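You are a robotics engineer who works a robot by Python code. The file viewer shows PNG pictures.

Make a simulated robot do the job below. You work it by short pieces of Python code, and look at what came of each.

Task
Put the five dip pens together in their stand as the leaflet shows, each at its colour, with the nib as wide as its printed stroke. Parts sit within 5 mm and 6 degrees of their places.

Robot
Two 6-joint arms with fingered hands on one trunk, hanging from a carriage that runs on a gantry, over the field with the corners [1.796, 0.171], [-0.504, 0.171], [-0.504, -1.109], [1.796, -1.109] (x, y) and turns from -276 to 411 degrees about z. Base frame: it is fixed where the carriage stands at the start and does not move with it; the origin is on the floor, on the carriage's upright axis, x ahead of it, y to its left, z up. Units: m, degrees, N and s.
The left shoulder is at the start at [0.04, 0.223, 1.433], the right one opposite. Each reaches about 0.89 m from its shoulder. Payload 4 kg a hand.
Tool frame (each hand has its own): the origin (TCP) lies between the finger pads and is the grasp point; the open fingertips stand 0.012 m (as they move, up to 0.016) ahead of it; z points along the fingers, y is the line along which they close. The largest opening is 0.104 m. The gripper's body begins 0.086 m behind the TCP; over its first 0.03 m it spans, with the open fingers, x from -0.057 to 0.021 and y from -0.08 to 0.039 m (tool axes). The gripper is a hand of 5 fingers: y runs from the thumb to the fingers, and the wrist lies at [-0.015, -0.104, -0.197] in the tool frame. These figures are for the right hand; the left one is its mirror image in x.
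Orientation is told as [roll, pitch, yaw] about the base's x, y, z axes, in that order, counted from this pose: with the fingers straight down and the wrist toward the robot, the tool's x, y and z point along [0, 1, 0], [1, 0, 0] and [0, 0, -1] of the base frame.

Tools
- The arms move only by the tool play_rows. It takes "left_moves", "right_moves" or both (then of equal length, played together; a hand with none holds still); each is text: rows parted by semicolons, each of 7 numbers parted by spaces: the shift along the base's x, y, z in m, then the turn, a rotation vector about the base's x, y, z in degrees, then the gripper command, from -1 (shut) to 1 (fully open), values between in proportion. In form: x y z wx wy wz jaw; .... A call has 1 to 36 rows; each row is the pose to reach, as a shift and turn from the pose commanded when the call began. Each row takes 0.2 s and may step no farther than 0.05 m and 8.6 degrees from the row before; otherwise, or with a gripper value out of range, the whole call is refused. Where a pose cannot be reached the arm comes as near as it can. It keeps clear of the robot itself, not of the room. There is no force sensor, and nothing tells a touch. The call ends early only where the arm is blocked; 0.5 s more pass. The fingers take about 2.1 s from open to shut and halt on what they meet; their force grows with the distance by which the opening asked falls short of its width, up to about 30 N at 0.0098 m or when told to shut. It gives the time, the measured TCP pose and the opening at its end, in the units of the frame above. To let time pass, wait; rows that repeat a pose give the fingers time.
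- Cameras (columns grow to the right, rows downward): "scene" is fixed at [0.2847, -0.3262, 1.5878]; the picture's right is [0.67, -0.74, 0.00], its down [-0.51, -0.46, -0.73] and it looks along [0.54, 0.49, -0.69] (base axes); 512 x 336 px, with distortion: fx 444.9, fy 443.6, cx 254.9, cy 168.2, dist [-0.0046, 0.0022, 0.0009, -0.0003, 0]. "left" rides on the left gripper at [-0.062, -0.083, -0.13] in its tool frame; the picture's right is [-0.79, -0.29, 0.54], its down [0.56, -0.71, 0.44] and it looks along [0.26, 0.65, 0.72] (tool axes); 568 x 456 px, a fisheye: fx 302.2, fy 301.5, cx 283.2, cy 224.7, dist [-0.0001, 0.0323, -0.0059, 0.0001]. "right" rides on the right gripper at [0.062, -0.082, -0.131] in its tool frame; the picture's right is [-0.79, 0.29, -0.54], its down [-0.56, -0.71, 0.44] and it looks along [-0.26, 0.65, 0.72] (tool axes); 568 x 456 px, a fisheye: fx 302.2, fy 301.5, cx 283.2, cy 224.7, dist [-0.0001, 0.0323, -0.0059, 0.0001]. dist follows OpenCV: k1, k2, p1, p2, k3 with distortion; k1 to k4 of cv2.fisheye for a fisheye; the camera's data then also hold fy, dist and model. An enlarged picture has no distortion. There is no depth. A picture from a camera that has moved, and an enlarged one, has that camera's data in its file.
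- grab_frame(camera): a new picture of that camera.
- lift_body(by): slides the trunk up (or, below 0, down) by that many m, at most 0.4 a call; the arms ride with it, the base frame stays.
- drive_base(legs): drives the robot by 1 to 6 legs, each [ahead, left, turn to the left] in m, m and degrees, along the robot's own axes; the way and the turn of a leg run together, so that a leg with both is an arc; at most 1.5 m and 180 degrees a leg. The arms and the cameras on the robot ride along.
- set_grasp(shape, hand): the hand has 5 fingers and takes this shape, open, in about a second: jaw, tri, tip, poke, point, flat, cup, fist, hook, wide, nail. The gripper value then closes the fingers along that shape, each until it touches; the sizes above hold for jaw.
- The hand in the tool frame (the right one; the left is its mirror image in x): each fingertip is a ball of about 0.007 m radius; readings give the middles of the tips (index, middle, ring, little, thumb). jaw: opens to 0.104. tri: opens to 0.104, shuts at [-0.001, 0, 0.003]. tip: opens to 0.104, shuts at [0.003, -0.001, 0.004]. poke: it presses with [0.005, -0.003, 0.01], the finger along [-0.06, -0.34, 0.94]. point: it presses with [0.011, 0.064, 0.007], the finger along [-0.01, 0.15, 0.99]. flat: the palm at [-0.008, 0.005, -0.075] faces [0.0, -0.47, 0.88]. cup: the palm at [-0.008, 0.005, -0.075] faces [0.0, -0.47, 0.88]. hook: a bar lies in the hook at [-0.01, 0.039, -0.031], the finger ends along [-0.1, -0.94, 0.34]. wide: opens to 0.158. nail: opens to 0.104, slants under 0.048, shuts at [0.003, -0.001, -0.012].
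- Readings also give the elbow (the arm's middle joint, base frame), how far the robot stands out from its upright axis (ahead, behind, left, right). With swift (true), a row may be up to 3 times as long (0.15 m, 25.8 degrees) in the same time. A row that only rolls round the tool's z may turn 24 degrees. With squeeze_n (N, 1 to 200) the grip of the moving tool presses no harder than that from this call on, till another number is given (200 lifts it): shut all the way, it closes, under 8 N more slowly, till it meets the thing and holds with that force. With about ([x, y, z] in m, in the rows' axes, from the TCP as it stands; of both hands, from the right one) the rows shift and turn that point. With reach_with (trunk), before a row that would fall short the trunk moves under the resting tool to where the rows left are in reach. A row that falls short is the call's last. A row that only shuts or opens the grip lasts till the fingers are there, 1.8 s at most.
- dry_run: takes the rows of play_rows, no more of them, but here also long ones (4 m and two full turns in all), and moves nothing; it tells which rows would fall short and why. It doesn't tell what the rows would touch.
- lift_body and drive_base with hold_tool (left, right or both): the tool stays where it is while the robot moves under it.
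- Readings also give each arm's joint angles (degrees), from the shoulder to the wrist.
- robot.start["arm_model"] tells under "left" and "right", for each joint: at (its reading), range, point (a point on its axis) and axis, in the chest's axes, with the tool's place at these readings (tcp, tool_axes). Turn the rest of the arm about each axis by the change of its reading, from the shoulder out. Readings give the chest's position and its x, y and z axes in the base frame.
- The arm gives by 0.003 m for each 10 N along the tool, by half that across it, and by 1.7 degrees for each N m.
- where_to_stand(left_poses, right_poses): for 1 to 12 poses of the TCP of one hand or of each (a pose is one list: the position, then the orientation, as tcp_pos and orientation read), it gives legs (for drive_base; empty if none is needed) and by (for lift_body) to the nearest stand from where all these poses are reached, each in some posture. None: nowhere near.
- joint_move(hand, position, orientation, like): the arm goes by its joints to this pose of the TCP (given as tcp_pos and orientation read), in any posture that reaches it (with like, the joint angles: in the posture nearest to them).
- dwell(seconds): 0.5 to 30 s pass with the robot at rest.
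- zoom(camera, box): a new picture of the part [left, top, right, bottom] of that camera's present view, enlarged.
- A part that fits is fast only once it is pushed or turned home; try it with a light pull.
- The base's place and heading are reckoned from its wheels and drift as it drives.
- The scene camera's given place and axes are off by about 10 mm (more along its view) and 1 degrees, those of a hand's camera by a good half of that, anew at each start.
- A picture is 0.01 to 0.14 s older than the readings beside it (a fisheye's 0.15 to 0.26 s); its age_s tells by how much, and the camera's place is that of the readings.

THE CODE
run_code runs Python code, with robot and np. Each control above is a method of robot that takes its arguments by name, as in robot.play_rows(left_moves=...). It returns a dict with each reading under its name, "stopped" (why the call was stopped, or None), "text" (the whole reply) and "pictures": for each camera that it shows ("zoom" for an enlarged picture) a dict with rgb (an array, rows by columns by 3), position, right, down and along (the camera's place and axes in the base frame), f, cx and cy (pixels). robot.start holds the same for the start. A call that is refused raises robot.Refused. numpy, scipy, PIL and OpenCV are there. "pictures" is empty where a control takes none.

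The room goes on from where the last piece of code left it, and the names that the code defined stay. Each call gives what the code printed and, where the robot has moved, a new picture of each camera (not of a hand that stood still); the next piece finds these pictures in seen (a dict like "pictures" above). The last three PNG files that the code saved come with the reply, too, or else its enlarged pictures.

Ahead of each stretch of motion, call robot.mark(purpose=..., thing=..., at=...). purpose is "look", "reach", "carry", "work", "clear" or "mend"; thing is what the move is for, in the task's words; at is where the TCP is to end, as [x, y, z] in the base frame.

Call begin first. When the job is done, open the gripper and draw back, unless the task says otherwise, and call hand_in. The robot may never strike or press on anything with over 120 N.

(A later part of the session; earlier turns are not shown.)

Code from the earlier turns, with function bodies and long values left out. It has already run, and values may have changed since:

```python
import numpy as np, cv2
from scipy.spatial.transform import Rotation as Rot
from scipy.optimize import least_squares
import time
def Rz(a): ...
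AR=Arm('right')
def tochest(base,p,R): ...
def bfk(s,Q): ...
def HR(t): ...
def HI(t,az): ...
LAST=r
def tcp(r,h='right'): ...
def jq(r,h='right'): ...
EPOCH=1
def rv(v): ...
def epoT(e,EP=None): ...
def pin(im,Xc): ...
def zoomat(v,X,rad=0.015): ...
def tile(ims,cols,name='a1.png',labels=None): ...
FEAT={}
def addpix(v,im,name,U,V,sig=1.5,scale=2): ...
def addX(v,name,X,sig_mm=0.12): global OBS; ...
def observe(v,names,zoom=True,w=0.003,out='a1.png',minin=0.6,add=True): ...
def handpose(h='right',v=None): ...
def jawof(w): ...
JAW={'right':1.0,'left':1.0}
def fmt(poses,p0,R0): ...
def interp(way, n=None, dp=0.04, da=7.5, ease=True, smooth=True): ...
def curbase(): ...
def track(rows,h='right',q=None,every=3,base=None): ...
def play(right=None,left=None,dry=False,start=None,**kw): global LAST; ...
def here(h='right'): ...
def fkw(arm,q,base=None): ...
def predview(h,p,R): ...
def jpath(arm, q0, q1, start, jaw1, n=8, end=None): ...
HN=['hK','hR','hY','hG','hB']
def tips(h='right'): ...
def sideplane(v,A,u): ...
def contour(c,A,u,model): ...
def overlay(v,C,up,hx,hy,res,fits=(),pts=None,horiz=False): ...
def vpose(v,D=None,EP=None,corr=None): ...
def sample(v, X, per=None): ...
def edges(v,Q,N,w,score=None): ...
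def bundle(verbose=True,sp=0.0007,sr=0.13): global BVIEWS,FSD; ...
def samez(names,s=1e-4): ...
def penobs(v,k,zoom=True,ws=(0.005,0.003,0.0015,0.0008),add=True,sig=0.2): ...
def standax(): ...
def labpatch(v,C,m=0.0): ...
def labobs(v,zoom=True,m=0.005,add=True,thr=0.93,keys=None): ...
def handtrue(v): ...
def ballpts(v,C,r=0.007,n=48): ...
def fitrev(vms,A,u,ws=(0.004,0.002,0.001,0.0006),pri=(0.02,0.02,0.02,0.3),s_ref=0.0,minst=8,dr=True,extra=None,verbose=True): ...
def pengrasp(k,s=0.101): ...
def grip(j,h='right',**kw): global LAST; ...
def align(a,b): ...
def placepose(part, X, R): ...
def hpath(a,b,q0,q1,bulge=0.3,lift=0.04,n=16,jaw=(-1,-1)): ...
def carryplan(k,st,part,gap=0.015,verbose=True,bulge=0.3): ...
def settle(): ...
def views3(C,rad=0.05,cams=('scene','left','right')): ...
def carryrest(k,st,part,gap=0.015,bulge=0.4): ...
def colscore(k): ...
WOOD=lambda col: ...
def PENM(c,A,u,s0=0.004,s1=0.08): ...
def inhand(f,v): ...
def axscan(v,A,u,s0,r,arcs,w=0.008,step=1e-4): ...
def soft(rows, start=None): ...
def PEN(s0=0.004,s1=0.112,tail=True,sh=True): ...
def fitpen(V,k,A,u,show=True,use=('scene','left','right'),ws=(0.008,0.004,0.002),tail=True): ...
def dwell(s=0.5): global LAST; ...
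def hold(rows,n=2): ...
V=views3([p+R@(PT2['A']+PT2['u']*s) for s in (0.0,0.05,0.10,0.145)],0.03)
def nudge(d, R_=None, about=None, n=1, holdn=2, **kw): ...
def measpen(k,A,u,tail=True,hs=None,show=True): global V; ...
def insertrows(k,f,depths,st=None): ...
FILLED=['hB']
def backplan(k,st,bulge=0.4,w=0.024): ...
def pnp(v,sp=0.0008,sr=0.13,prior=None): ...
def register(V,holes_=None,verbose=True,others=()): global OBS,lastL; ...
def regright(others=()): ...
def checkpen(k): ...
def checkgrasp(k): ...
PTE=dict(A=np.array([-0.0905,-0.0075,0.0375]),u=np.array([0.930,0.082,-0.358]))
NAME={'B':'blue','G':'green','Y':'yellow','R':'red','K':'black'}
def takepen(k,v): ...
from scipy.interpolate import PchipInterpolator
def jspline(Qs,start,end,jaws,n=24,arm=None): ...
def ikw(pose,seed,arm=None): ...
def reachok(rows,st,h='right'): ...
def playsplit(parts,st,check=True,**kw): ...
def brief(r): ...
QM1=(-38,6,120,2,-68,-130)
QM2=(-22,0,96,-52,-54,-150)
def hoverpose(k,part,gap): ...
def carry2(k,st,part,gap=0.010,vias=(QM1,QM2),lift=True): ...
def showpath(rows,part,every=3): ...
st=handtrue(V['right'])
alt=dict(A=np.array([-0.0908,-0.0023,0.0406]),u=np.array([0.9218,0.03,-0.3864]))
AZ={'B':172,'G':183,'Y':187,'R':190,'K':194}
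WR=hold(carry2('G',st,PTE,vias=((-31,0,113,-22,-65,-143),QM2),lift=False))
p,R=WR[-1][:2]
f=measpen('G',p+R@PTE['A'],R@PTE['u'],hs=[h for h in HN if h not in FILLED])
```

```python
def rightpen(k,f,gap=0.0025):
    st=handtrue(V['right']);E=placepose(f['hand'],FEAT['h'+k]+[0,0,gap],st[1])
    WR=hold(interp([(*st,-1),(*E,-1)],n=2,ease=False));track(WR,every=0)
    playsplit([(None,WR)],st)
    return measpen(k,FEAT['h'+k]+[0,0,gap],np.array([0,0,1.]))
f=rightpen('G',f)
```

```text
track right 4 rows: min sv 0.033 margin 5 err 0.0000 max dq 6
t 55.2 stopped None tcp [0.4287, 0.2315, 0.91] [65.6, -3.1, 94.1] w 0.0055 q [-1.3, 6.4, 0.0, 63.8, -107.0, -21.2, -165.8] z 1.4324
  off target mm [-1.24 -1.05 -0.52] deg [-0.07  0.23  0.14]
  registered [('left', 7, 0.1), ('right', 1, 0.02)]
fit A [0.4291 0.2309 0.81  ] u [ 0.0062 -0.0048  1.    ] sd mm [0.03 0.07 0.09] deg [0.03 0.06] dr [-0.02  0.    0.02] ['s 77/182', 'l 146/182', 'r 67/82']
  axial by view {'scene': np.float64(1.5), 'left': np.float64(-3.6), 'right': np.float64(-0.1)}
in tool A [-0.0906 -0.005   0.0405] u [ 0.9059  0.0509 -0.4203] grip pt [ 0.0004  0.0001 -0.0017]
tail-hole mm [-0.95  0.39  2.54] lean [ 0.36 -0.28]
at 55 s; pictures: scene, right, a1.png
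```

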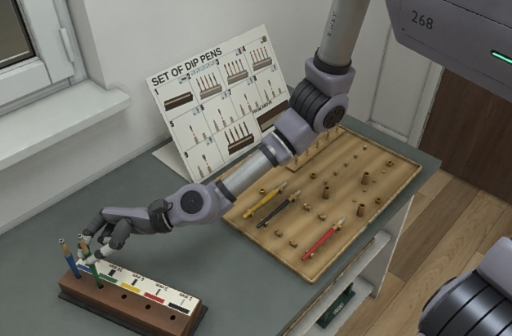

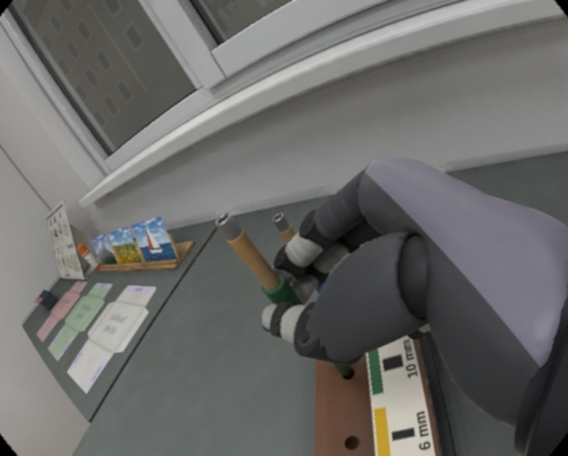

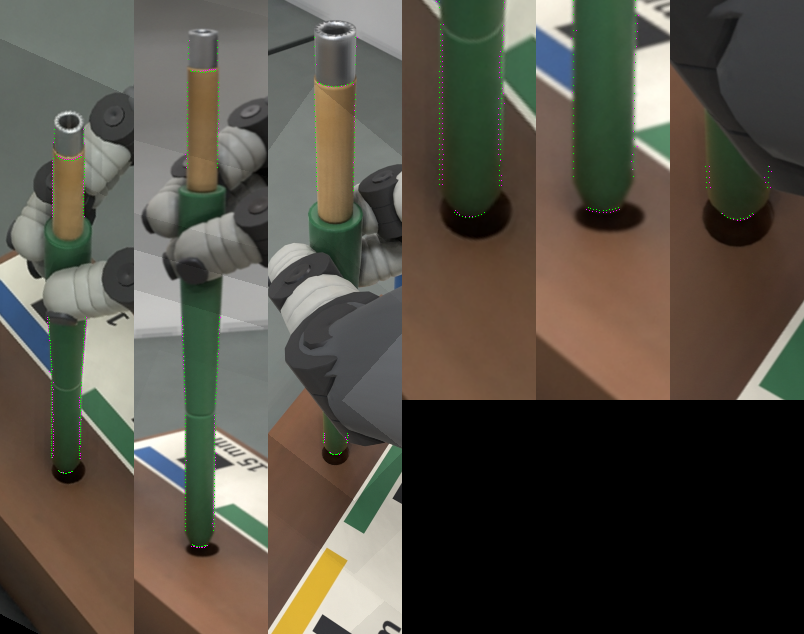

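```python
def insertpen(k,f):
    WR,st=insertrows(k,f,[0.0005,0.005,0.013,0.024,0.034,0.0393])
    playsplit([(('carry',NAME[k]+' pen holder'),hold(WR,1))],st)
    return measpen(k,FEAT['h'+k]-[0,0,0.0385],np.array([0,0,1.]),tail=False)
f=insertpen('G',f)
```

```text
t 56.8 stopped None tcp [0.4277, 0.2318, 0.8685] [65.5, -2.8, 94.0] w 0.0055 q [2.4, 7.5, 0.0, 52.8, -122.8, -23.2, -147.8] z 1.4325
  off target mm [-0.35  0.96  1.15] deg [-0.13  0.23 -0.09]
  registered [('left', 6, 0.06), ('right', 1, 0.01)]
fit A [0.4292 0.2296 0.7693] u [0.0018 0.0156 0.9999] sd mm [0.07 0.25 0.12] deg [0.07 0.25] dr [-0.01 -0.01  0.02] ['s 79/107', 'l 74/107', 'r 61/61']
  axial by view {'scene': np.float64(0.4), 'left': np.float64(3.4), 'right': np.float64(0.2)}
in tool A [-0.0908 -0.0063  0.0404] u [ 0.9059  0.064  -0.4186] grip pt [ 0.0003  0.0001 -0.0016]
tail-hole mm [ -0.83  -0.84 -38.22] lean [0.1  0.89]
at 57 s; pictures: scene, right, a1.png
```

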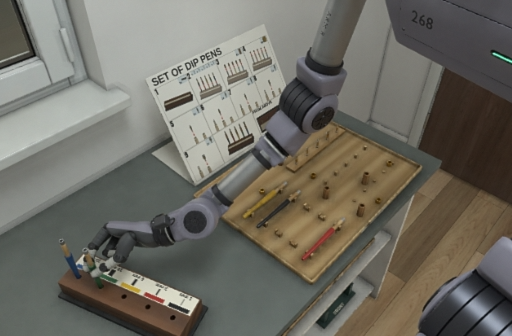

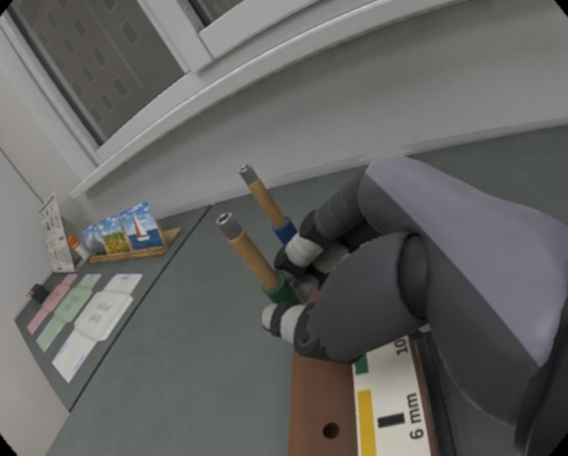

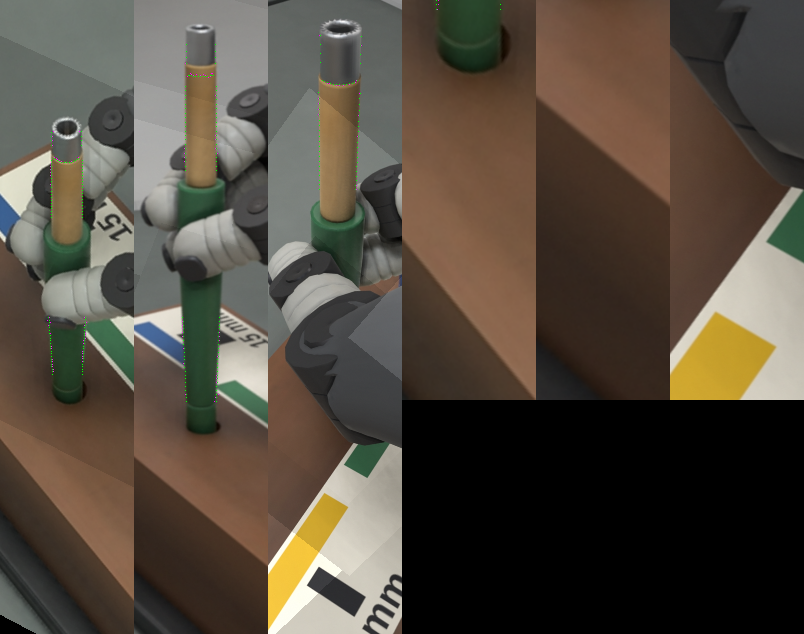

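```python
print(FEAT['F2'],pengrasp('Y')[0],FEAT['Ys'],FEAT['Yt'])
p,R=handtrue(V['right']);T=tips();print(p+T@R.T)
vl=V['left'];C=p+R@np.array([-0.03,0,-0.05]);zoomat(vl,C,0.08);vs=V['scene'];zoomat(vs,C,0.08)
box=p+np.array([[-0.058,y,z] for y in (-0.02,0.0,0.03) for z in np.arange(-0.1,-0.01,0.005)])@R.T
tile([overlay(vl,C,(0,0,1),0.09,0.07,3.5e-4,pts=box),overlay(vs,C,(0,0,1),0.09,0.07,3.5e-4,pts=box)],2)
```

```text
[0.877  0.1998 0.777 ] [0.877  0.1692 0.7824] [0.8905 0.1694 0.7796] [0.776  0.1678 0.7796]
[[0.4217 0.2397 0.8731]
 [0.4287 0.2427 0.8581]
 [0.4997 0.2318 0.8711]
 [0.5117 0.2308 0.8591]
 [0.4277 0.2217 0.8671]]
at 57 s; pictures: scene, a1.png
```

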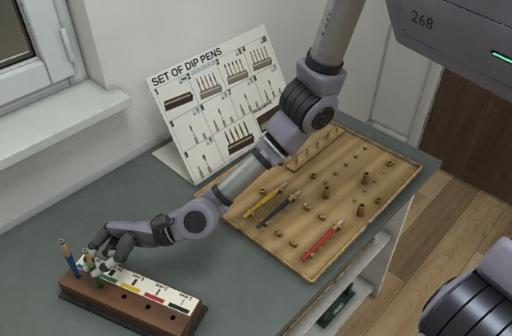

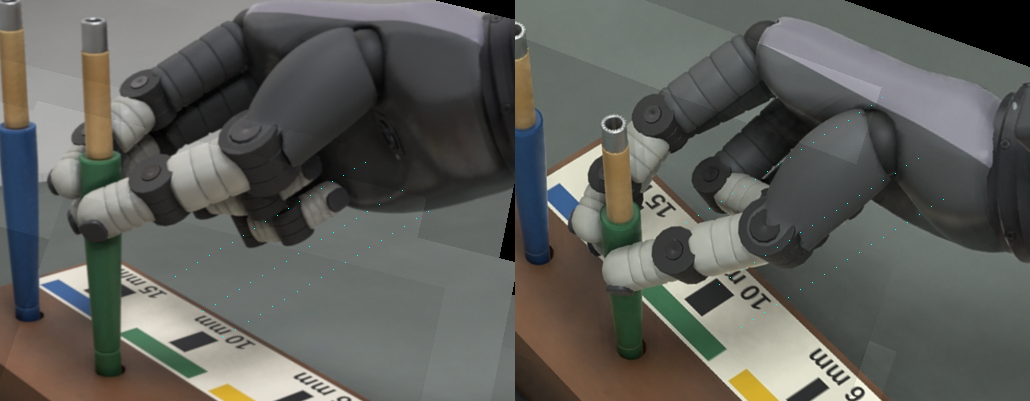

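```python
SG={'B':0.101,'G':0.101,'Y':0.087,'R':0.101,'K':0.101};WG={'Y':0.021,'R':0.024,'K':0.024}
def pengrasp(k):
    u=FEAT[k+'s']-FEAT[k+'t'];u[2]=0;u/=np.linalg.norm(u)
    return FEAT[k+'s']+u*(SG[k]-0.1145)+[0,0,0.0033],Rz(np.degrees(np.arctan2(u[1],u[0])))@HR(15)
def pte(k):
    u=np.array([0.914,0.058,-0.402]);u/=np.linalg.norm(u);return dict(u=u,A=np.array([0.0015,0.0003,0.0005])-(SG[k]-0.0005)*u)
def back2(k,st,vias=(QM2,QM1)):
    w=jawof(WG[k]);P,Rg=pengrasp(k);z=st[1][:,2].copy();z[2]=0;z/=np.linalg.norm(z)
    a=(st[0]-z*0.04+[0,0,0.018],st[1]);b=(P+[-0.003,0.002,0.04],Rg)
    W=jspline([ikw(a,jq(LAST))]+list(vias)+[ikw(b,[-48,25,116,60,-60,-118.])],a,b,(JAW['right'],w))
    first=[(st[0]-z*0.012+[0,0,0.003],st[1],JAW['right']),(*a,JAW['right'])]
    return first,interp(W,dp=0.042,da=7.8)+[(P+[0,0,0.02],Rg,w),(P+[0,0,0.006],Rg,w),(P,Rg,w)]
def nextpen(prev,k,vias=(QM2,QM1)):
    st=handtrue(V['right']);JAW['right']=jawof(0.028)
    first,rest=back2(k,st,vias);track(first+rest,every=5);assert reachok(first+rest,st)
    robot.mark(purpose='clear',thing=NAME[prev]+' pen holder',at=first[-1][0].tolist())
    grip(jawof(0.028));FILLED.append('h'+prev)
    playsplit([(None,first),(('reach',NAME[k]+' pen holder'),hold(rest,1))],st)
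    return checkgrasp(k)
def checkgrasp(k):
    v=regright(others=['G3','G5','F5','F2','F3'])
    p,R=handtrue(v);P,Rg=pengrasp(k);print('off grasp mm',((p-P)*1e3).round(1))
    u=FEAT[k+'s']-FEAT[k+'t'];u/=np.linalg.norm(u);zoomat(v,p,0.04)
    T=tips()[[0,1,4]]
    tile([overlay(v,p,-R[:,2],0.04,0.03,2e-4,pts=np.concatenate([ballpts(v,c) for c in p+T@R.T]+[contour(vpose(v)[0],FEAT[k+'t'],u,PEN())[0]]))],1)
    return v
vg=nextpen('G','Y')
```

```text
4 [0.489 0.249 0.925] [  -9.    5.   72. -100.  -30. -155.] 0.0 0.044 elb [0.95 0.06 1.09] w [0.67 0.12 0.97]
   9 [0.577 0.285 0.942] [ -16.    1.   86.  -72.  -46. -153.] 0.0 0.059 elb [0.98 0.03 1.09] w [0.7  0.11 1.01]
   14 [0.677 0.283 0.909] [ -25.    0.  102.  -41.  -58. -147.] 0.0 0.076 elb [1.03 0.01 1.11] w [0.75 0.12 1.05]
   19 [0.75  0.228 0.881] [ -36.    4.  118.   -9.  -67. -133.] 0.0 0.086 elb [1.09 0.02 1.14] w [0.81 0.14 1.08]
   24 [0.812 0.138 0.826] [ -43.   18.  119.   36.  -66. -124.] 0.0 0.077 elb [1.14 0.09 1.17] w [0.86 0.18 1.04]
   29 [0.863 0.169 0.803] [ -44.   39.  106.   79.  -57. -124.] 0.0 0.068 elb [1.12 0.21 1.22] w [0.9  0.27 1.  ]
   31 [0.863 0.169 0.783] [ -41.   35.  101.   78.  -59. -127.] 0.0 0.071 elb [1.12 0.19 1.2 ] w [0.9  0.27 0.98]
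track right 32 rows: min sv 0.036 margin 15 err 0.0001 max dq 13
DRY: right hand would fall short: row 28 (row 28: the arm would meet the robot's body; short by 0.017 m and 278.0 degrees; another posture of the arm reaches the last pose; with reach_with the robot looks for a place from which the rows are in reach)
right fingertips at the last pose, as now bent (base frame): [[0.869, 0.161, 0.777], [0.853, 0.159, 0.781], [0.855, 0.174, 0.853], [0.841, 0.177, 0.862], 
Traceback (most recent call last):
  File "code76", line 28, in <module>
    vg=nextpen('G','Y')
  File "code76", line 16, in nextpen
    first,rest=back2(k,st,vias);track(first+rest,every=5);assert reachok(first+rest,st)
                                                                 ~~~~~~~^^^^^^^^^^^^^^^
AssertionError
at 57 s; pictures: scene
```

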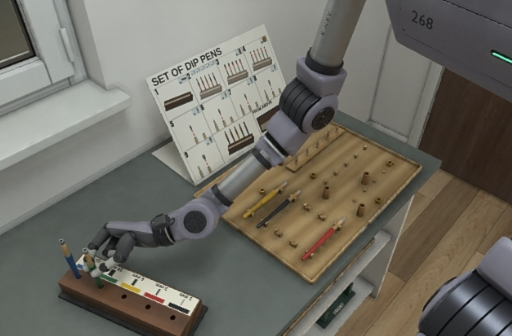

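```python
def fmt(poses,p0,R0):
    Re,_=epoT(EPOCH);rows=[];wp=np.zeros(3)
    for p,R,j in poses:
        w=np.degrees(Rot.from_matrix(Re.T@R@R0.T@Re).as_rotvec());n=np.linalg.norm(w)
        if n>90:
            w2=w*(1-360/n)
            if np.linalg.norm(w2-wp)<np.linalg.norm(w-wp): w=w2
        wp=w;d=Re.T@(p-p0)
        rows.append('%.5f %.5f %.5f %.3f %.3f %.3f %.3f'%(*d,*w,j))
    return '; '.join(rows)
st=handtrue(V['right'])
for vias in [((-21,-1,96,-56,-54,-152),(-37,8,120,2,-69,-133)),((-21,-1,96,-56,-54,-152),(-36,10,118,0,-68,-134),(-44,27,120,48,-62,-120))]:
    a,b=back2('Y',st,vias);track(a+b,every=3);print(reachok(a+b,st))
```

```text
2 [0.471 0.235 0.898] [  -7.    8.   66. -110.  -24. -157.] 0.0 0.037 elb [0.94 0.08 1.09] w [0.66 0.13 0.96]
   5 [0.5   0.252 0.94 ] [ -11.    3.   75.  -96.  -34. -155.] 0.0 0.048 elb [0.95 0.05 1.09] w [0.67 0.11 0.98]
   8 [0.553 0.275 0.954] [ -15.    0.   84.  -79.  -44. -154.] 0.0 0.058 elb [0.97 0.03 1.09] w [0.68 0.1  1.01]
   11 [0.616 0.287 0.941] [ -20.   -1.   94.  -61.  -52. -152.] 0.0 0.067 elb [1.   0.01 1.1 ] w [0.71 0.11 1.04]
   14 [0.675 0.283 0.92 ] [ -25.   -0.  104.  -41.  -59. -149.] 0.0 0.077 elb [1.03 0.01 1.11] w [0.75 0.12 1.06]
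   17 [0.722 0.26  0.903] [ -32.    3.  115.  -21.  -66. -141.] 0.0 0.086 elb [1.07 0.02 1.12] w [0.78 0.14 1.08]
   20 [0.759 0.212 0.868] [ -37.    8.  120.    3.  -69. -133.] 0.0 0.083 elb [1.1  0.04 1.14] w [0.82 0.15 1.08]
   23 [0.799 0.16  0.833] [ -42.   18.  120.   31.  -67. -127.] 0.0 0.077 elb [1.13 0.09 1.17] w [0.85 0.18 1.05]
   26 [0.843 0.146 0.823] [ -45.   34.  115.   64.  -60. -122.] 0.0 0.071 elb [1.14 0.18 1.21] w [0.88 0.24 1.02]
   29 [0.863 0.169 0.803] [ -44.   39.  106.   79.  -57. -124.] 0.0 0.068 elb [1.12 0.21 1.22] w [0.9  0.27 1.  ]
   31 [0.863 0.169 0.783] [ -41.   35.  101.   78.  -59. -127.] 0.0 0.071 elb [1.12 0.19 1.2 ] w [0.9  0.27 0.98]
track right 32 rows: min sv 0.036 margin 15 err 0.0001 max dq 12
True
   2 [0.471 0.234 0.898] [  -7.    8.   66. -110.  -24. -157.] 0.0 0.037 elb [0.94 0.08 1.09] w [0.66 0.13 0.96]
   5 [0.499 0.25  0.941] [ -11.    3.   75.  -96.  -34. -155.] 0.0 0.048 elb [0.95 0.05 1.09] w [0.67 0.11 0.98]
   8 [0.552 0.274 0.955] [ -15.    0.   84.  -80.  -44. -154.] 0.0 0.058 elb [0.97 0.02 1.09] w [0.68 0.1  1.01]
   11 [0.616 0.287 0.941] [ -20.   -1.   94.  -61.  -52. -152.] 0.0 0.067 elb [1.   0.01 1.1 ] w [0.71 0.11 1.04]
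   14 [0.676 0.285 0.918] [ -25.    0.  104.  -41.  -59. -149.] 0.0 0.077 elb [1.03 0.01 1.11] w [0.75 0.12 1.06]
   17 [0.724 0.267 0.897] [ -32.    5.  114.  -18.  -66. -141.] 0.0 0.087 elb [1.07 0.03 1.12] w [0.78 0.15 1.08]
   20 [0.762 0.224 0.862] [ -37.   12.  119.    6.  -68. -132.] 0.0 0.083 elb [1.11 0.06 1.15] w [0.82 0.17 1.07]
   23 [0.794 0.175 0.838] [ -42.   20.  120.   32.  -65. -123.] 0.0 0.076 elb [1.13 0.11 1.17] w [0.85 0.19 1.06]
   26 [0.83  0.147 0.833] [ -45.   35.  116.   65.  -58. -120.] 0.0001 0.069 elb [1.14 0.19 1.21] w [0.87 0.24 1.03]
   29 [0.863 0.169 0.803] [ -44.   39.  106.   79.  -57. -124.] 0.0 0.068 elb [1.12 0.21 1.22] w [0.9  0.27 1.  ]
   31 [0.863 0.169 0.783] [ -41.   35.  101.   78.  -59. -127.] 0.0 0.071 elb [1.12 0.19 1.2 ] w [0.9  0.27 0.98]
track right 32 rows: min sv 0.036 margin 15 err 0.0001 max dq 12
True
at 57 s; pictures: scene
```

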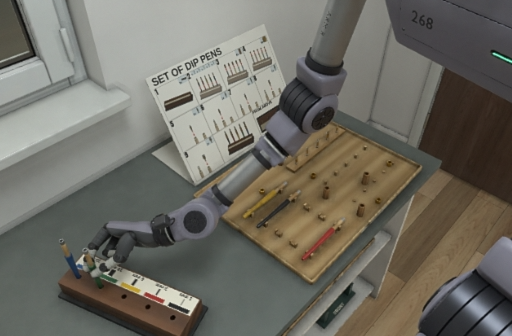

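```python
def optpath(a,b,q0,q1,N=14,zmin=None,pts=None,jaws=(-1,-1),j2min=-6,obst=None,wj=1.0,lift=0.03,init=None):
    base=curbase();Rb=Rz(base[2]);o=np.array([base[0],base[1],base[3]]);q0=np.array(q0,float);q1=np.array(q1,float)
    ss=np.linspace(0,1,N+1)
    Q0=q0+(q1-q0)*ss[:,None] if init is None else PchipInterpolator(np.linspace(0,1,len(init)+2),np.array([q0,*init,q1]))(ss)
    pts=np.zeros((1,3)) if pts is None else np.array(pts)
    zl=a[0][2]+(b[0][2]-a[0][2])*ss+lift*np.sin(np.pi*ss)
    def res(x):
        Q=np.r_[[q0],x.reshape(-1,6),[q1]];t,R,Ps,As=bfk(AR,Q);t=t@Rb.T+o;R=Rb@R
        w=Rot.from_matrix(R[1:]@R[:-1].transpose(0,2,1)).as_rotvec();X=t[:,None]+np.einsum('nij,kj->nki',R,pts)
        J=np.concatenate([np.cross(As,((t-o)@Rb)[:,None]-Ps),0.2*As],2);sv=np.linalg.svd(J,compute_uv=False)[:,-1]
        h=lambda v:np.maximum(v,0).ravel()
        r=[np.diff(t,axis=0).ravel()*25,np.diff(t,2,axis=0).ravel()*100,w.ravel()*7,np.diff(w,axis=0).ravel()*10,np.diff(Q,axis=0).ravel()*0.03*wj,np.diff(Q,2,axis=0).ravel()*0.1,
           h(AR.rng[:,0]+11-Q[1:-1])*0.4,h(Q[1:-1]-AR.rng[:,1]+11)*0.4,h(j2min-Q[1:-1,1])*1.0,h(0.035-sv[1:-1])*100,h(zl-t[:,2])*60]
        if zmin is not None: r.append(h(zmin-X[1:-1,:,2])*150)
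        if obst is not None: r.append(h(obst(X[1:-1]))*150)
        return np.concatenate(r)
    s=least_squares(res,Q0[1:-1].ravel(),max_nfev=60);Q=np.r_[[q0],s.x.reshape(-1,6),[q1]]
    return jspline(Q,a,b,jaws,n=2*N)
HANDPTS=np.array([[0,0.03,0.01],[0,-0.03,0.01],[-0.05,0.03,-0.03],[0.062,-0.082,-0.131]])
def penobst(X,clear=0.03):
    # how far points come within 'clear' of the standing pens
    out=[]
    for h in FILLED:
        c=FEAT[h];dz=np.maximum(X[...,2]-TOPZ,0);out.append(clear-np.sqrt(((X[...,:2]-c[:2])**2).sum(-1)+dz**2))
    return np.max(out,0) if out else np.zeros(X.shape[:-1])-1
TOPZ=0.93
def back2(k,st,vias=None):
    w=jawof(WG[k]);P,Rg=pengrasp(k);z=st[1][:,2].copy();z[2]=0;z/=np.linalg.norm(z)
    a=(st[0]-z*0.04+[0,0,0.018],st[1]);b=(P+[-0.003,0.002,0.04],Rg)
    W=optpath(a,b,ikw(a,jq(LAST)),ikw(b,[-48,25,116,60,-60,-118.]),pts=HANDPTS,zmin=0.81,jaws=(JAW['right'],w),obst=lambda X:penobst(X,0.025),init=(QM2,QM1))
    first=[(st[0]-z*0.012+[0,0,0.003],st[1],JAW['right']),(*a,JAW['right'])]
    return first,interp(W,dp=0.042,da=7.8)+[(P+[0,0,0.02],Rg,w),(P+[0,0,0.006],Rg,w),(P,Rg,w)]
def carry2(k,st,part,gap=0.008):
    up=(st[0]+[0,0,0.035],st[1]);E=hoverpose(k,part,gap+0.008)
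    W=optpath(up,E,ikw(up,jq(LAST)),ikw(E,[0,0,55,-125,-38,-150]),pts=[part['A']+s*part['u'] for s in (0,0.08,0.16)],zmin=0.822,obst=penobst,init=(QM1,QM2))
    pre=[(st[0]+[0,0,0.008],st[1],-1)]
    return pre+interp(pre+W,dp=0.042,da=7.8)+[(E[0]-[0,0,0.008],E[1],-1)]
t0=time.time();a,b=back2('Y',st);track(a+b,every=3);print(reachok(a+b,st),time.time()-t0)
```

```text
2 [0.478 0.233 0.887] [  -7.    8.   66. -110.  -23. -157.] 0.0 0.037 elb [0.94 0.08 1.09] w [0.67 0.13 0.95]
   5 [0.527 0.234 0.89 ] [ -13.    3.   73.  -91.  -30. -159.] 0.0 0.042 elb [0.97 0.04 1.09] w [0.69 0.11 0.96]
   8 [0.576 0.235 0.892] [ -19.   -2.   83.  -72.  -37. -160.] 0.0 0.048 elb [0.99 0.   1.1 ] w [0.71 0.09 0.99]
   11 [0.626 0.234 0.89 ] [ -23.   -5.   94.  -53.  -45. -161.] 0.0 0.059 elb [ 1.01 -0.02  1.11] w [0.74 0.09 1.02]
   14 [0.675 0.23  0.885] [ -28.   -5.  106.  -32.  -56. -160.] 0.0 0.077 elb [ 1.04 -0.02  1.11] w [0.76 0.11 1.05]
   17 [0.723 0.221 0.874] [ -33.    3.  116.   -8.  -67. -151.] 0.0 0.088 elb [1.08 0.02 1.13] w [0.79 0.14 1.07]
   20 [0.77  0.207 0.859] [ -39.   18.  121.   19.  -71. -134.] 0.0 0.076 elb [1.12 0.1  1.16] w [0.82 0.19 1.08]
   23 [0.813 0.19  0.842] [ -44.   33.  119.   48.  -63. -121.] 0.0 0.071 elb [1.13 0.18 1.2 ] w [0.85 0.23 1.06]
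   26 [0.853 0.174 0.826] [ -46.   42.  111.   76.  -55. -119.] 0.0 0.066 elb [1.13 0.22 1.23] w [0.89 0.27 1.02]
   29 [0.863 0.169 0.789] [ -42.   36.  102.   78.  -58. -126.] 0.0 0.071 elb [1.12 0.2  1.2 ] w [0.9  0.27 0.98]
   30 [0.863 0.169 0.783] [ -41.   35.  101.   78.  -59. -127.] 0.0 0.071 elb [1.12 0.19 1.2 ] w [0.9  0.27 0.98]
track right 31 rows: min sv 0.036 margin 11 err 0.0000 max dq 10
True 0.8059048652648926
at 57 s; pictures: scene
```

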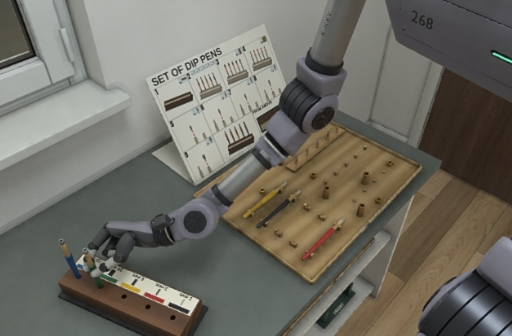

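```python
vg=nextpen('G','Y')
```

```text
4 [0.51  0.234 0.889] [ -11.    4.   71.  -97.  -28. -158.] 0.0 0.04 elb [0.96 0.05 1.09] w [0.69 0.11 0.96]
   9 [0.593 0.235 0.891] [ -20.   -4.   86.  -66.  -40. -161.] 0.0 0.051 elb [ 1.   -0.01  1.1 ] w [0.72 0.09 1.  ]
   14 [0.675 0.23  0.885] [ -28.   -5.  106.  -32.  -56. -160.] 0.0 0.077 elb [ 1.04 -0.02  1.11] w [0.76 0.11 1.05]
   19 [0.754 0.212 0.865] [ -37.   13.  120.   10.  -71. -140.] 0.0 0.08 elb [1.11 0.07 1.15] w [0.81 0.17 1.08]
   24 [0.827 0.184 0.836] [ -45.   37.  117.   57.  -60. -119.] 0.0 0.07 elb [1.13 0.2  1.22] w [0.86 0.25 1.05]
   29 [0.863 0.169 0.789] [ -42.   36.  102.   78.  -58. -126.] 0.0 0.071 elb [1.12 0.2  1.2 ] w [0.9  0.27 0.98]
   30 [0.863 0.169 0.783] [ -41.   35.  101.   78.  -59. -127.] 0.0 0.071 elb [1.12 0.19 1.2 ] w [0.9  0.27 0.98]
track right 31 rows: min sv 0.036 margin 11 err 0.0000 max dq 10
t 58.2 stopped None tcp [0.428, 0.2317, 0.8681] [65.3, -2.8, 94.1] w 0.027 q [2.4, 7.5, 0.0, 52.8, -122.7, -23.1, -148.0] z 1.4324
  tips [[0.0072, 0.0209, 0.004], [-0.01, 0.0207, 0.0035], [0.0007, -0.0225, 0.0033]]
t 59.2 stopped None tcp [0.4679, 0.2326, 0.8858] [65.3, -2.8, 94.1] w 0.027 q [-6.0, 8.6, 0.0, 64.5, -113.4, -21.9, -156.4] z 1.4324
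  off target mm [ 1.15 -0.7  -0.72] deg [-0.07 -0.26  0.08]
t 65.3 stopped None tcp [0.8628, 0.1697, 0.7826] [-15.7, -0.2, -89.2] w 0.0205 q [-40.7, 35.6, 0.0, 100.4, 78.8, -58.2, -128.0] z 1.4324
  off target mm [0.87 0.15 0.09] deg [-0.29  0.56  0.01]
  registered [('right', 1, 0.05)]
off grasp mm [-0.4 -1.   2. ]
at 65 s; pictures: scene, right, a1.png
```

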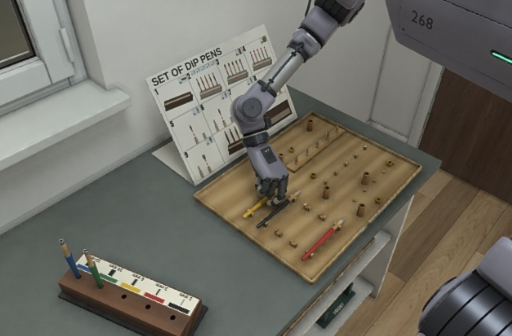

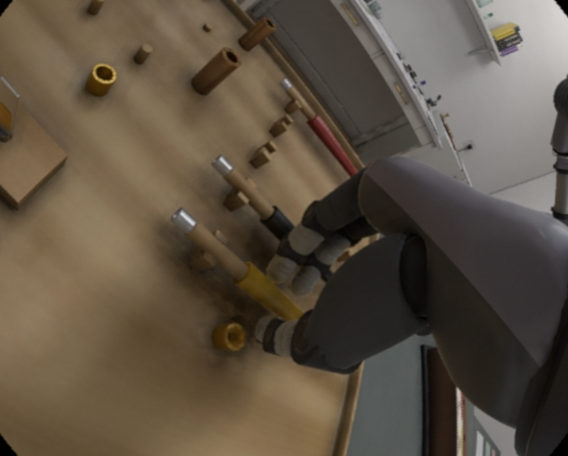

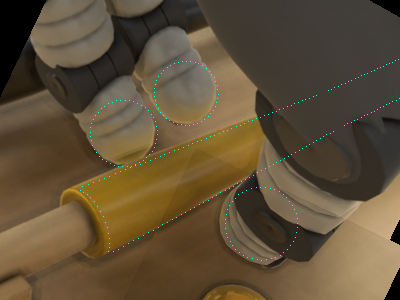

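```python
def meanpose():
    p,R=handpose();p2,R2=tcp(LAST);Re,te=epoT(EPOCH);p2=Re@p2+te;R2=Re@R2
    return (p+p2)/2,Rot.from_matrix([R,R2]).mean().as_matrix()
def takepen(k):
    st=meanpose();part=pte(k)
    JAW['right']=-1
    WR=hold(carry2(k,st,part));track(WR,every=0);assert reachok(WR[:36],st)
    r=grip(-1)
    assert 0.003<r['right_gripper_width']<0.014,'grip'
    r=playsplit([(('carry',NAME[k]+' pen holder'),WR)],st)
    p,R=WR[-1][:2]
    return measpen(k,p+R@part['A'],R@part['u'],hs=[h for h in HN if h not in FILLED])
f=takepen('Y')
```

```text
track right 31 rows: min sv 0.035 margin 9 err 0.0000 max dq 10
t 66.8 stopped None tcp [0.8628, 0.17, 0.783] [-15.6, -0.1, -89.2] w 0.006 q [-40.8, 35.7, 0.0, 100.6, 78.7, -58.1, -127.9] z 1.4324
  tips [[0.0054, 0.01, 0.0037], [-0.0103, 0.0099, 0.0032], [-0.0022, -0.0106, 0.0017]]
t 73.2 stopped None tcp [0.4499, 0.1773, 0.9003] [66.8, -3.4, 97.3] w 0.0052 q [-6.4, 3.7, 0.0, 67.3, -119.4, -21.1, -156.5] z 1.4324
  off target mm [ 0.46 -0.82 -1.26] deg [-0.12  0.51  0.21]
  registered [('left', 5, 0.06), ('right', 1, 0.01)]
fit A [0.4517 0.1734 0.8134] u [-0.0447  0.0392  0.9982] sd mm [0.03 0.06 0.09] deg [0.03 0.06] dr [ 0.05  0.02 -0.01] ['s 110/182', 'l 153/182', 'r 52/82']
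  axial by view {'scene': np.float64(-3.0), 'left': np.float64(-2.5), 'right': np.float64(-2.0)}
in tool A [-0.0789 -0.0092  0.0334] u [ 0.9288  0.1022 -0.3563] grip pt [ 0.0144  0.0011 -0.0024]
tail-hole mm [ 2.86 -4.34  5.92] lean [-2.56  2.24]
at 73 s; pictures: scene, right, a1.png
```

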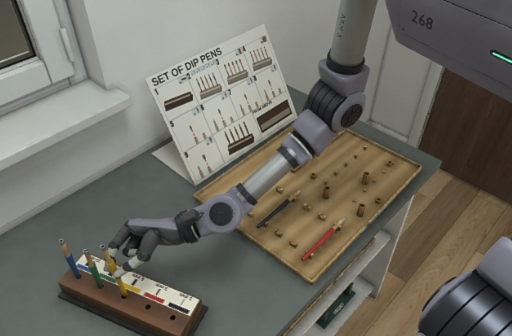

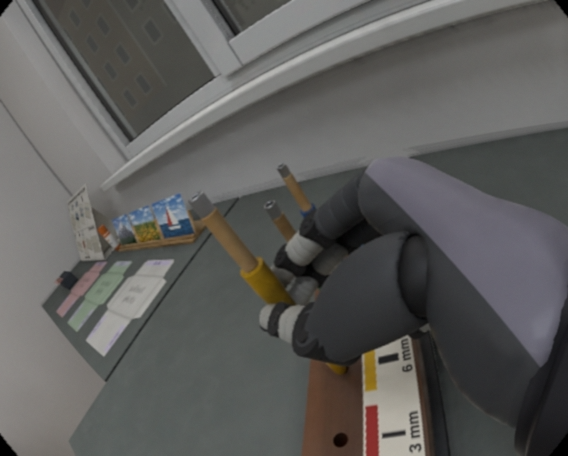

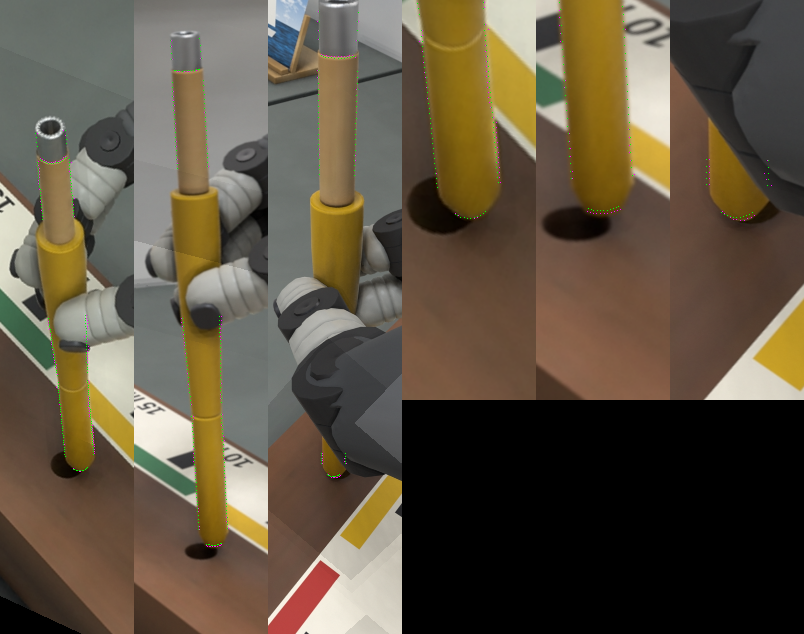

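```python
def insertpen(k,f):
    WR,st=insertrows(k,f,[0.0005,0.005,0.013,0.024,0.034,0.0393])
    playsplit([(('carry',NAME[k]+' pen holder'),hold(WR,2))],st)
    return measpen(k,FEAT['h'+k]-[0,0,0.0385],np.array([0,0,1.]),tail=False)
def seatpen(k,f):
    f=rightpen(k,f)
    if np.linalg.norm((f['A']-FEAT['h'+k])[:2])<0.0016 and f['u'][2]>np.cos(np.radians(2.2)): f=insertpen(k,f)
    else: print('not lowered')
    return f
f=seatpen('Y',f)
```

```text
track right 4 rows: min sv 0.040 margin 21 err 0.0000 max dq 5
t 74.1 stopped None tcp [0.4509, 0.1773, 0.8984] [69.1, -5.8, 97.2] w 0.0052 q [-5.7, 4.5, 0.0, 64.8, -128.5, -24.3, -147.1] z 1.4324
  off target mm [-1.   -0.19 -0.25] deg [-0.04 -0.01 -0.05]
  registered [('left', 4, 0.03), ('right', 1, 0.01)]
fit A [0.4487 0.1771 0.8102] u [-0.0023 -0.0008  1.    ] sd mm [0.03 0.05 0.08] deg [0.03 0.05] dr [-0.08  0.02 -0.01] ['s 64/182', 'l 151/182', 'r 78/82']
  axial by view {'scene': np.float64(0.7), 'left': np.float64(0.0), 'right': np.float64(0.2)}
in tool A [-0.0788 -0.0094  0.0324] u [ 0.9298  0.1006 -0.354 ] grip pt [ 0.0146  0.0008 -0.0032]
tail-hole mm [-0.19 -0.7   2.74] lean [-0.13 -0.05]
t 75.8 stopped None tcp [0.4526, 0.1793, 0.8563] [69.1, -5.7, 97.2] w 0.0051 q [-1.3, 5.1, 0.0, 52.8, -140.1, -29.2, -133.8] z 1.4325
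  off target mm [ 0.64 -0.35  0.4 ] deg [-0.09 -0.15  0.  ]
  registered [('left', 4, 0.03), ('right', 1, 0.01)]
fit A [0.4488 0.1779 0.7693] u [0.0009 0.0055 1.    ] sd mm [0.08 0.24 0.1 ] deg [0.09 0.24] dr [-0.    0.03  0.01] ['s 33/107', 'l 78/107', 'r 48/61']
  axial by view {'scene': np.float64(0.3), 'left': np.float64(0.3), 'right': np.float64(-0.4)}
in tool A [-0.0781 -0.0093  0.0329] u [ 0.9281  0.1048 -0.3572] grip pt [ 0.0151  0.0012 -0.003 ]
tail-hole mm [ -0.12   0.17 -38.17] lean [0.05 0.32]
at 76 s; pictures: scene, right, a1.png
```

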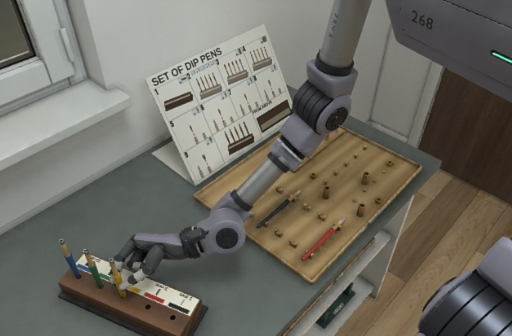

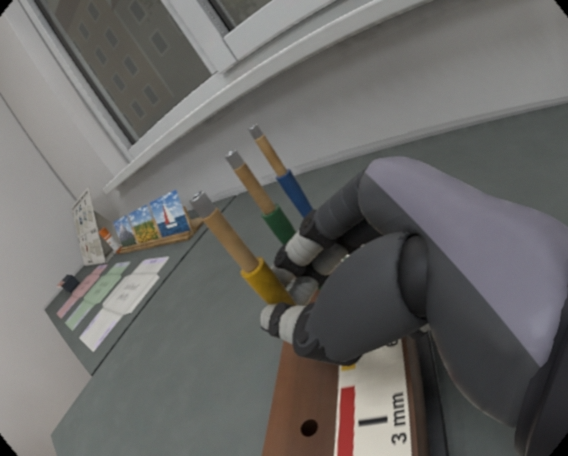

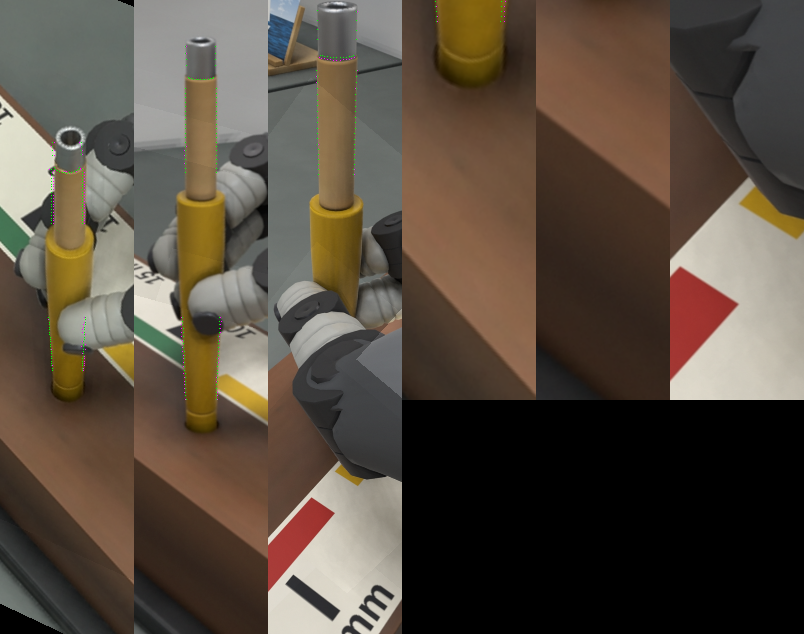

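```python
def nextpen(prev,k):
    st=handtrue(V['right']);JAW['right']=jawof(0.028)
    FILLED.append('h'+prev)
    first,rest=back2(k,st);track(first+rest,every=8);assert reachok(first+rest,st)
    robot.mark(purpose='clear',thing=NAME[prev]+' pen holder',at=first[-1][0].tolist())
    grip(jawof(0.028))
    playsplit([(None,first),(('reach',NAME[k]+' pen holder'),hold(rest,2))],st)
    return checkgrasp(k)
vg=nextpen('Y','R')
```

```text
7 [0.592 0.202 0.88 ] [ -24.   -0.   82.  -87.  -29. -151.] 0.0 0.04 elb [1.02 0.01 1.11] w [0.75 0.08 0.97]
   15 [0.729 0.186 0.874] [ -40.   -6.  112.  -23.  -46. -161.] 0.0 0.071 elb [ 1.1  -0.04  1.15] w [0.83 0.09 1.05]
   23 [0.837 0.06  0.841] [ -49.   -1.  125.   23.  -70. -134.] 0.0 0.076 elb [ 1.15 -0.02  1.19] w [0.89 0.1  1.06]
   30 [ 0.88  -0.011  0.783] [ -47.    2.  112.   45.  -67. -127.] 0.0 0.083 elb [ 1.15 -0.    1.18] w [0.91 0.09 0.98]
track right 31 rows: min sv 0.039 margin 11 err 0.0000 max dq 9
t 77.4 stopped None tcp [0.4526, 0.1795, 0.8564] [69.0, -5.8, 97.2] w 0.0296 q [-1.3, 5.1, 0.0, 52.8, -140.0, -29.2, -134.0] z 1.4324
  tips [[0.0072, 0.0202, 0.0034], [-0.0104, 0.0209, 0.0043], [0.0003, -0.0226, 0.0028]]
t 78.3 stopped None tcp [0.4912, 0.1826, 0.8732] [68.9, -5.7, 97.2] w 0.0296 q [-9.8, 6.7, 0.0, 64.5, -133.8, -26.5, -138.9] z 1.4324
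  off target mm [0.11 0.57 0.43] deg [-0.11 -0.22  0.01]
t 84.6 stopped None tcp [0.8823, -0.0093, 0.7831] [-15.2, 0.0, -88.8] w 0.0251 q [-47.5, 3.0, 0.0, 111.8, 46.0, -66.6, -126.9] z 1.4324
  off target mm [1.12 0.11 0.06] deg [-0.1   0.24  0.26]
  registered [('right', 3, 0.06)]
off grasp mm [0.5 0.7 1. ]
at 85 s; pictures: scene, right, a1.png
```

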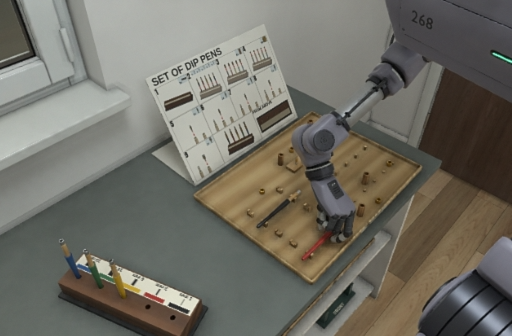

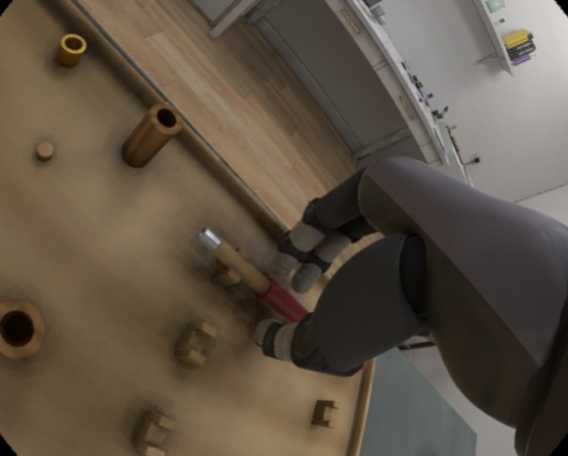

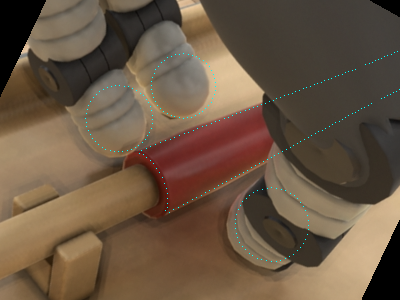

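```python
def pte(k):
    u=np.array([0.922,0.075,-0.378]);u/=np.linalg.norm(u);return dict(u=u,A=np.array([0.001,0.0003,0.001])-(SG[k]-0.0005)*u)
f=takepen('R')
```

```text
track right 32 rows: min sv 0.034 margin 11 err 0.0001 max dq 7
t 86.1 stopped None tcp [0.8823, -0.0095, 0.7829] [-15.2, 0.0, -88.8] w 0.007 q [-47.5, 3.0, 0.0, 111.8, 46.0, -66.6, -127.0] z 1.4324
  tips [[0.0061, 0.0111, 0.0037], [-0.0105, 0.0107, 0.0025], [-0.0013, -0.0107, 0.0013]]
t 92.7 stopped None tcp [0.4665, 0.1254, 0.916] [68.1, -4.1, 100.1] w 0.0064 q [-12.0, -0.4, 0.0, 74.9, -124.9, -20.0, -156.4] z 1.4324
  off target mm [-2.54 -0.25 -0.31] deg [-0.26  0.23  0.02]
  registered [('left', 3, 0.05), ('right', 1, 0.01)]
fit A [0.47   0.1286 0.8144] u [-0.0614 -0.0422  0.9972] sd mm [0.03 0.05 0.08] deg [0.03 0.04] dr [0.05 0.02 0.01] ['s 110/182', 'l 152/182', 'r 74/82']
  axial by view {'scene': np.float64(-0.1), 'left': np.float64(-0.7), 'right': np.float64(-1.3)}
in tool A [-0.0945 -0.004   0.0343] u [ 0.9495  0.0406 -0.3112] grip pt [0.0009 0.0001 0.003 ]
tail-hole mm [2.22 3.52 6.94] lean [-3.52 -2.42]
at 93 s; pictures: scene, right, a1.png
```

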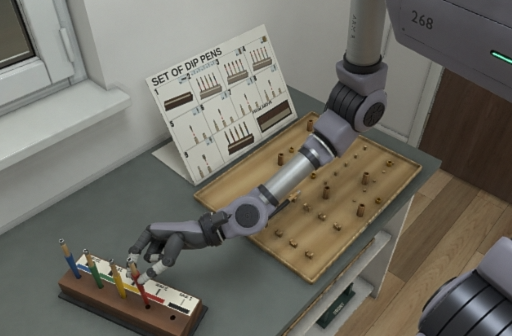

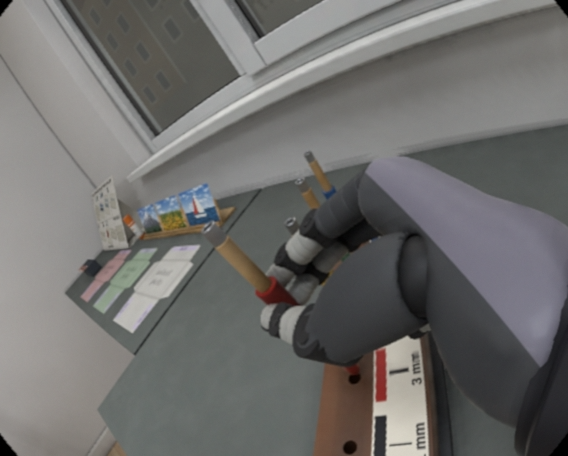

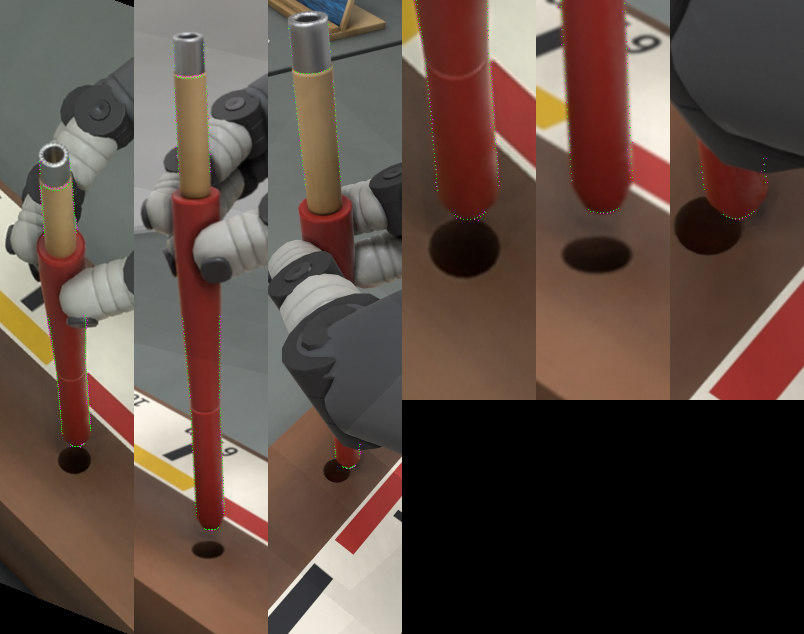

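```python
f=seatpen('R',f)
```

```text
track right 4 rows: min sv 0.041 margin 23 err 0.0000 max dq 7
t 93.7 stopped None tcp [0.4713, 0.1252, 0.9109] [71.5, -2.5, 100.0] w 0.0064 q [-12.0, 0.9, 0.0, 73.3, -132.5, -21.4, -144.1] z 1.4324
  off target mm [-0.41 -2.22  0.23] deg [ 0.14 -0.25 -0.11]
  registered [('left', 2, 0.02), ('right', 1, 0.03)]
fit A [0.4682 0.1245 0.8098] u [-0.0047 -0.0019  1.    ] sd mm [0.03 0.05 0.07] deg [0.03 0.05] dr [0.11 0.   0.01] ['s 107/182', 'l 154/182', 'r 68/82']
  axial by view {'scene': np.float64(0.9), 'left': np.float64(-0.1), 'right': np.float64(-0.2)}
in tool A [-0.0945 -0.004   0.0348] u [ 0.949   0.0426 -0.3124] grip pt [0.0009 0.0003 0.0034]
tail-hole mm [ 0.37 -0.56  2.33] lean [-0.27 -0.11]
t 95.4 stopped None tcp [0.4701, 0.1264, 0.8692] [71.9, -2.2, 100.0] w 0.0063 q [-8.1, 1.9, 0.0, 62.6, -143.4, -26.3, -130.9] z 1.4325
  off target mm [-0.96 -0.94  0.89] deg [-0.3   0.11  0.13]
  registered [('left', 2, 0.08), ('right', 1, 0.03)]
fit A [0.4667 0.1252 0.7688] u [0.0069 0.003  1.    ] sd mm [0.1  0.25 0.07] deg [0.1  0.25] dr [0.06 0.03 0.01] ['s 50/107', 'l 86/107', 'r 59/61']
  axial by view {'scene': np.float64(0.9), 'left': np.float64(-0.2), 'right': np.float64(-0.2)}
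in tool A [-0.0945 -0.0039  0.0352] u [ 0.9474  0.0408 -0.3175] grip pt [0.0007 0.0002 0.0033]
tail-hole mm [ -1.06   0.1  -38.68] lean [0.4  0.17]
at 95 s; pictures: scene, right, a1.png
```

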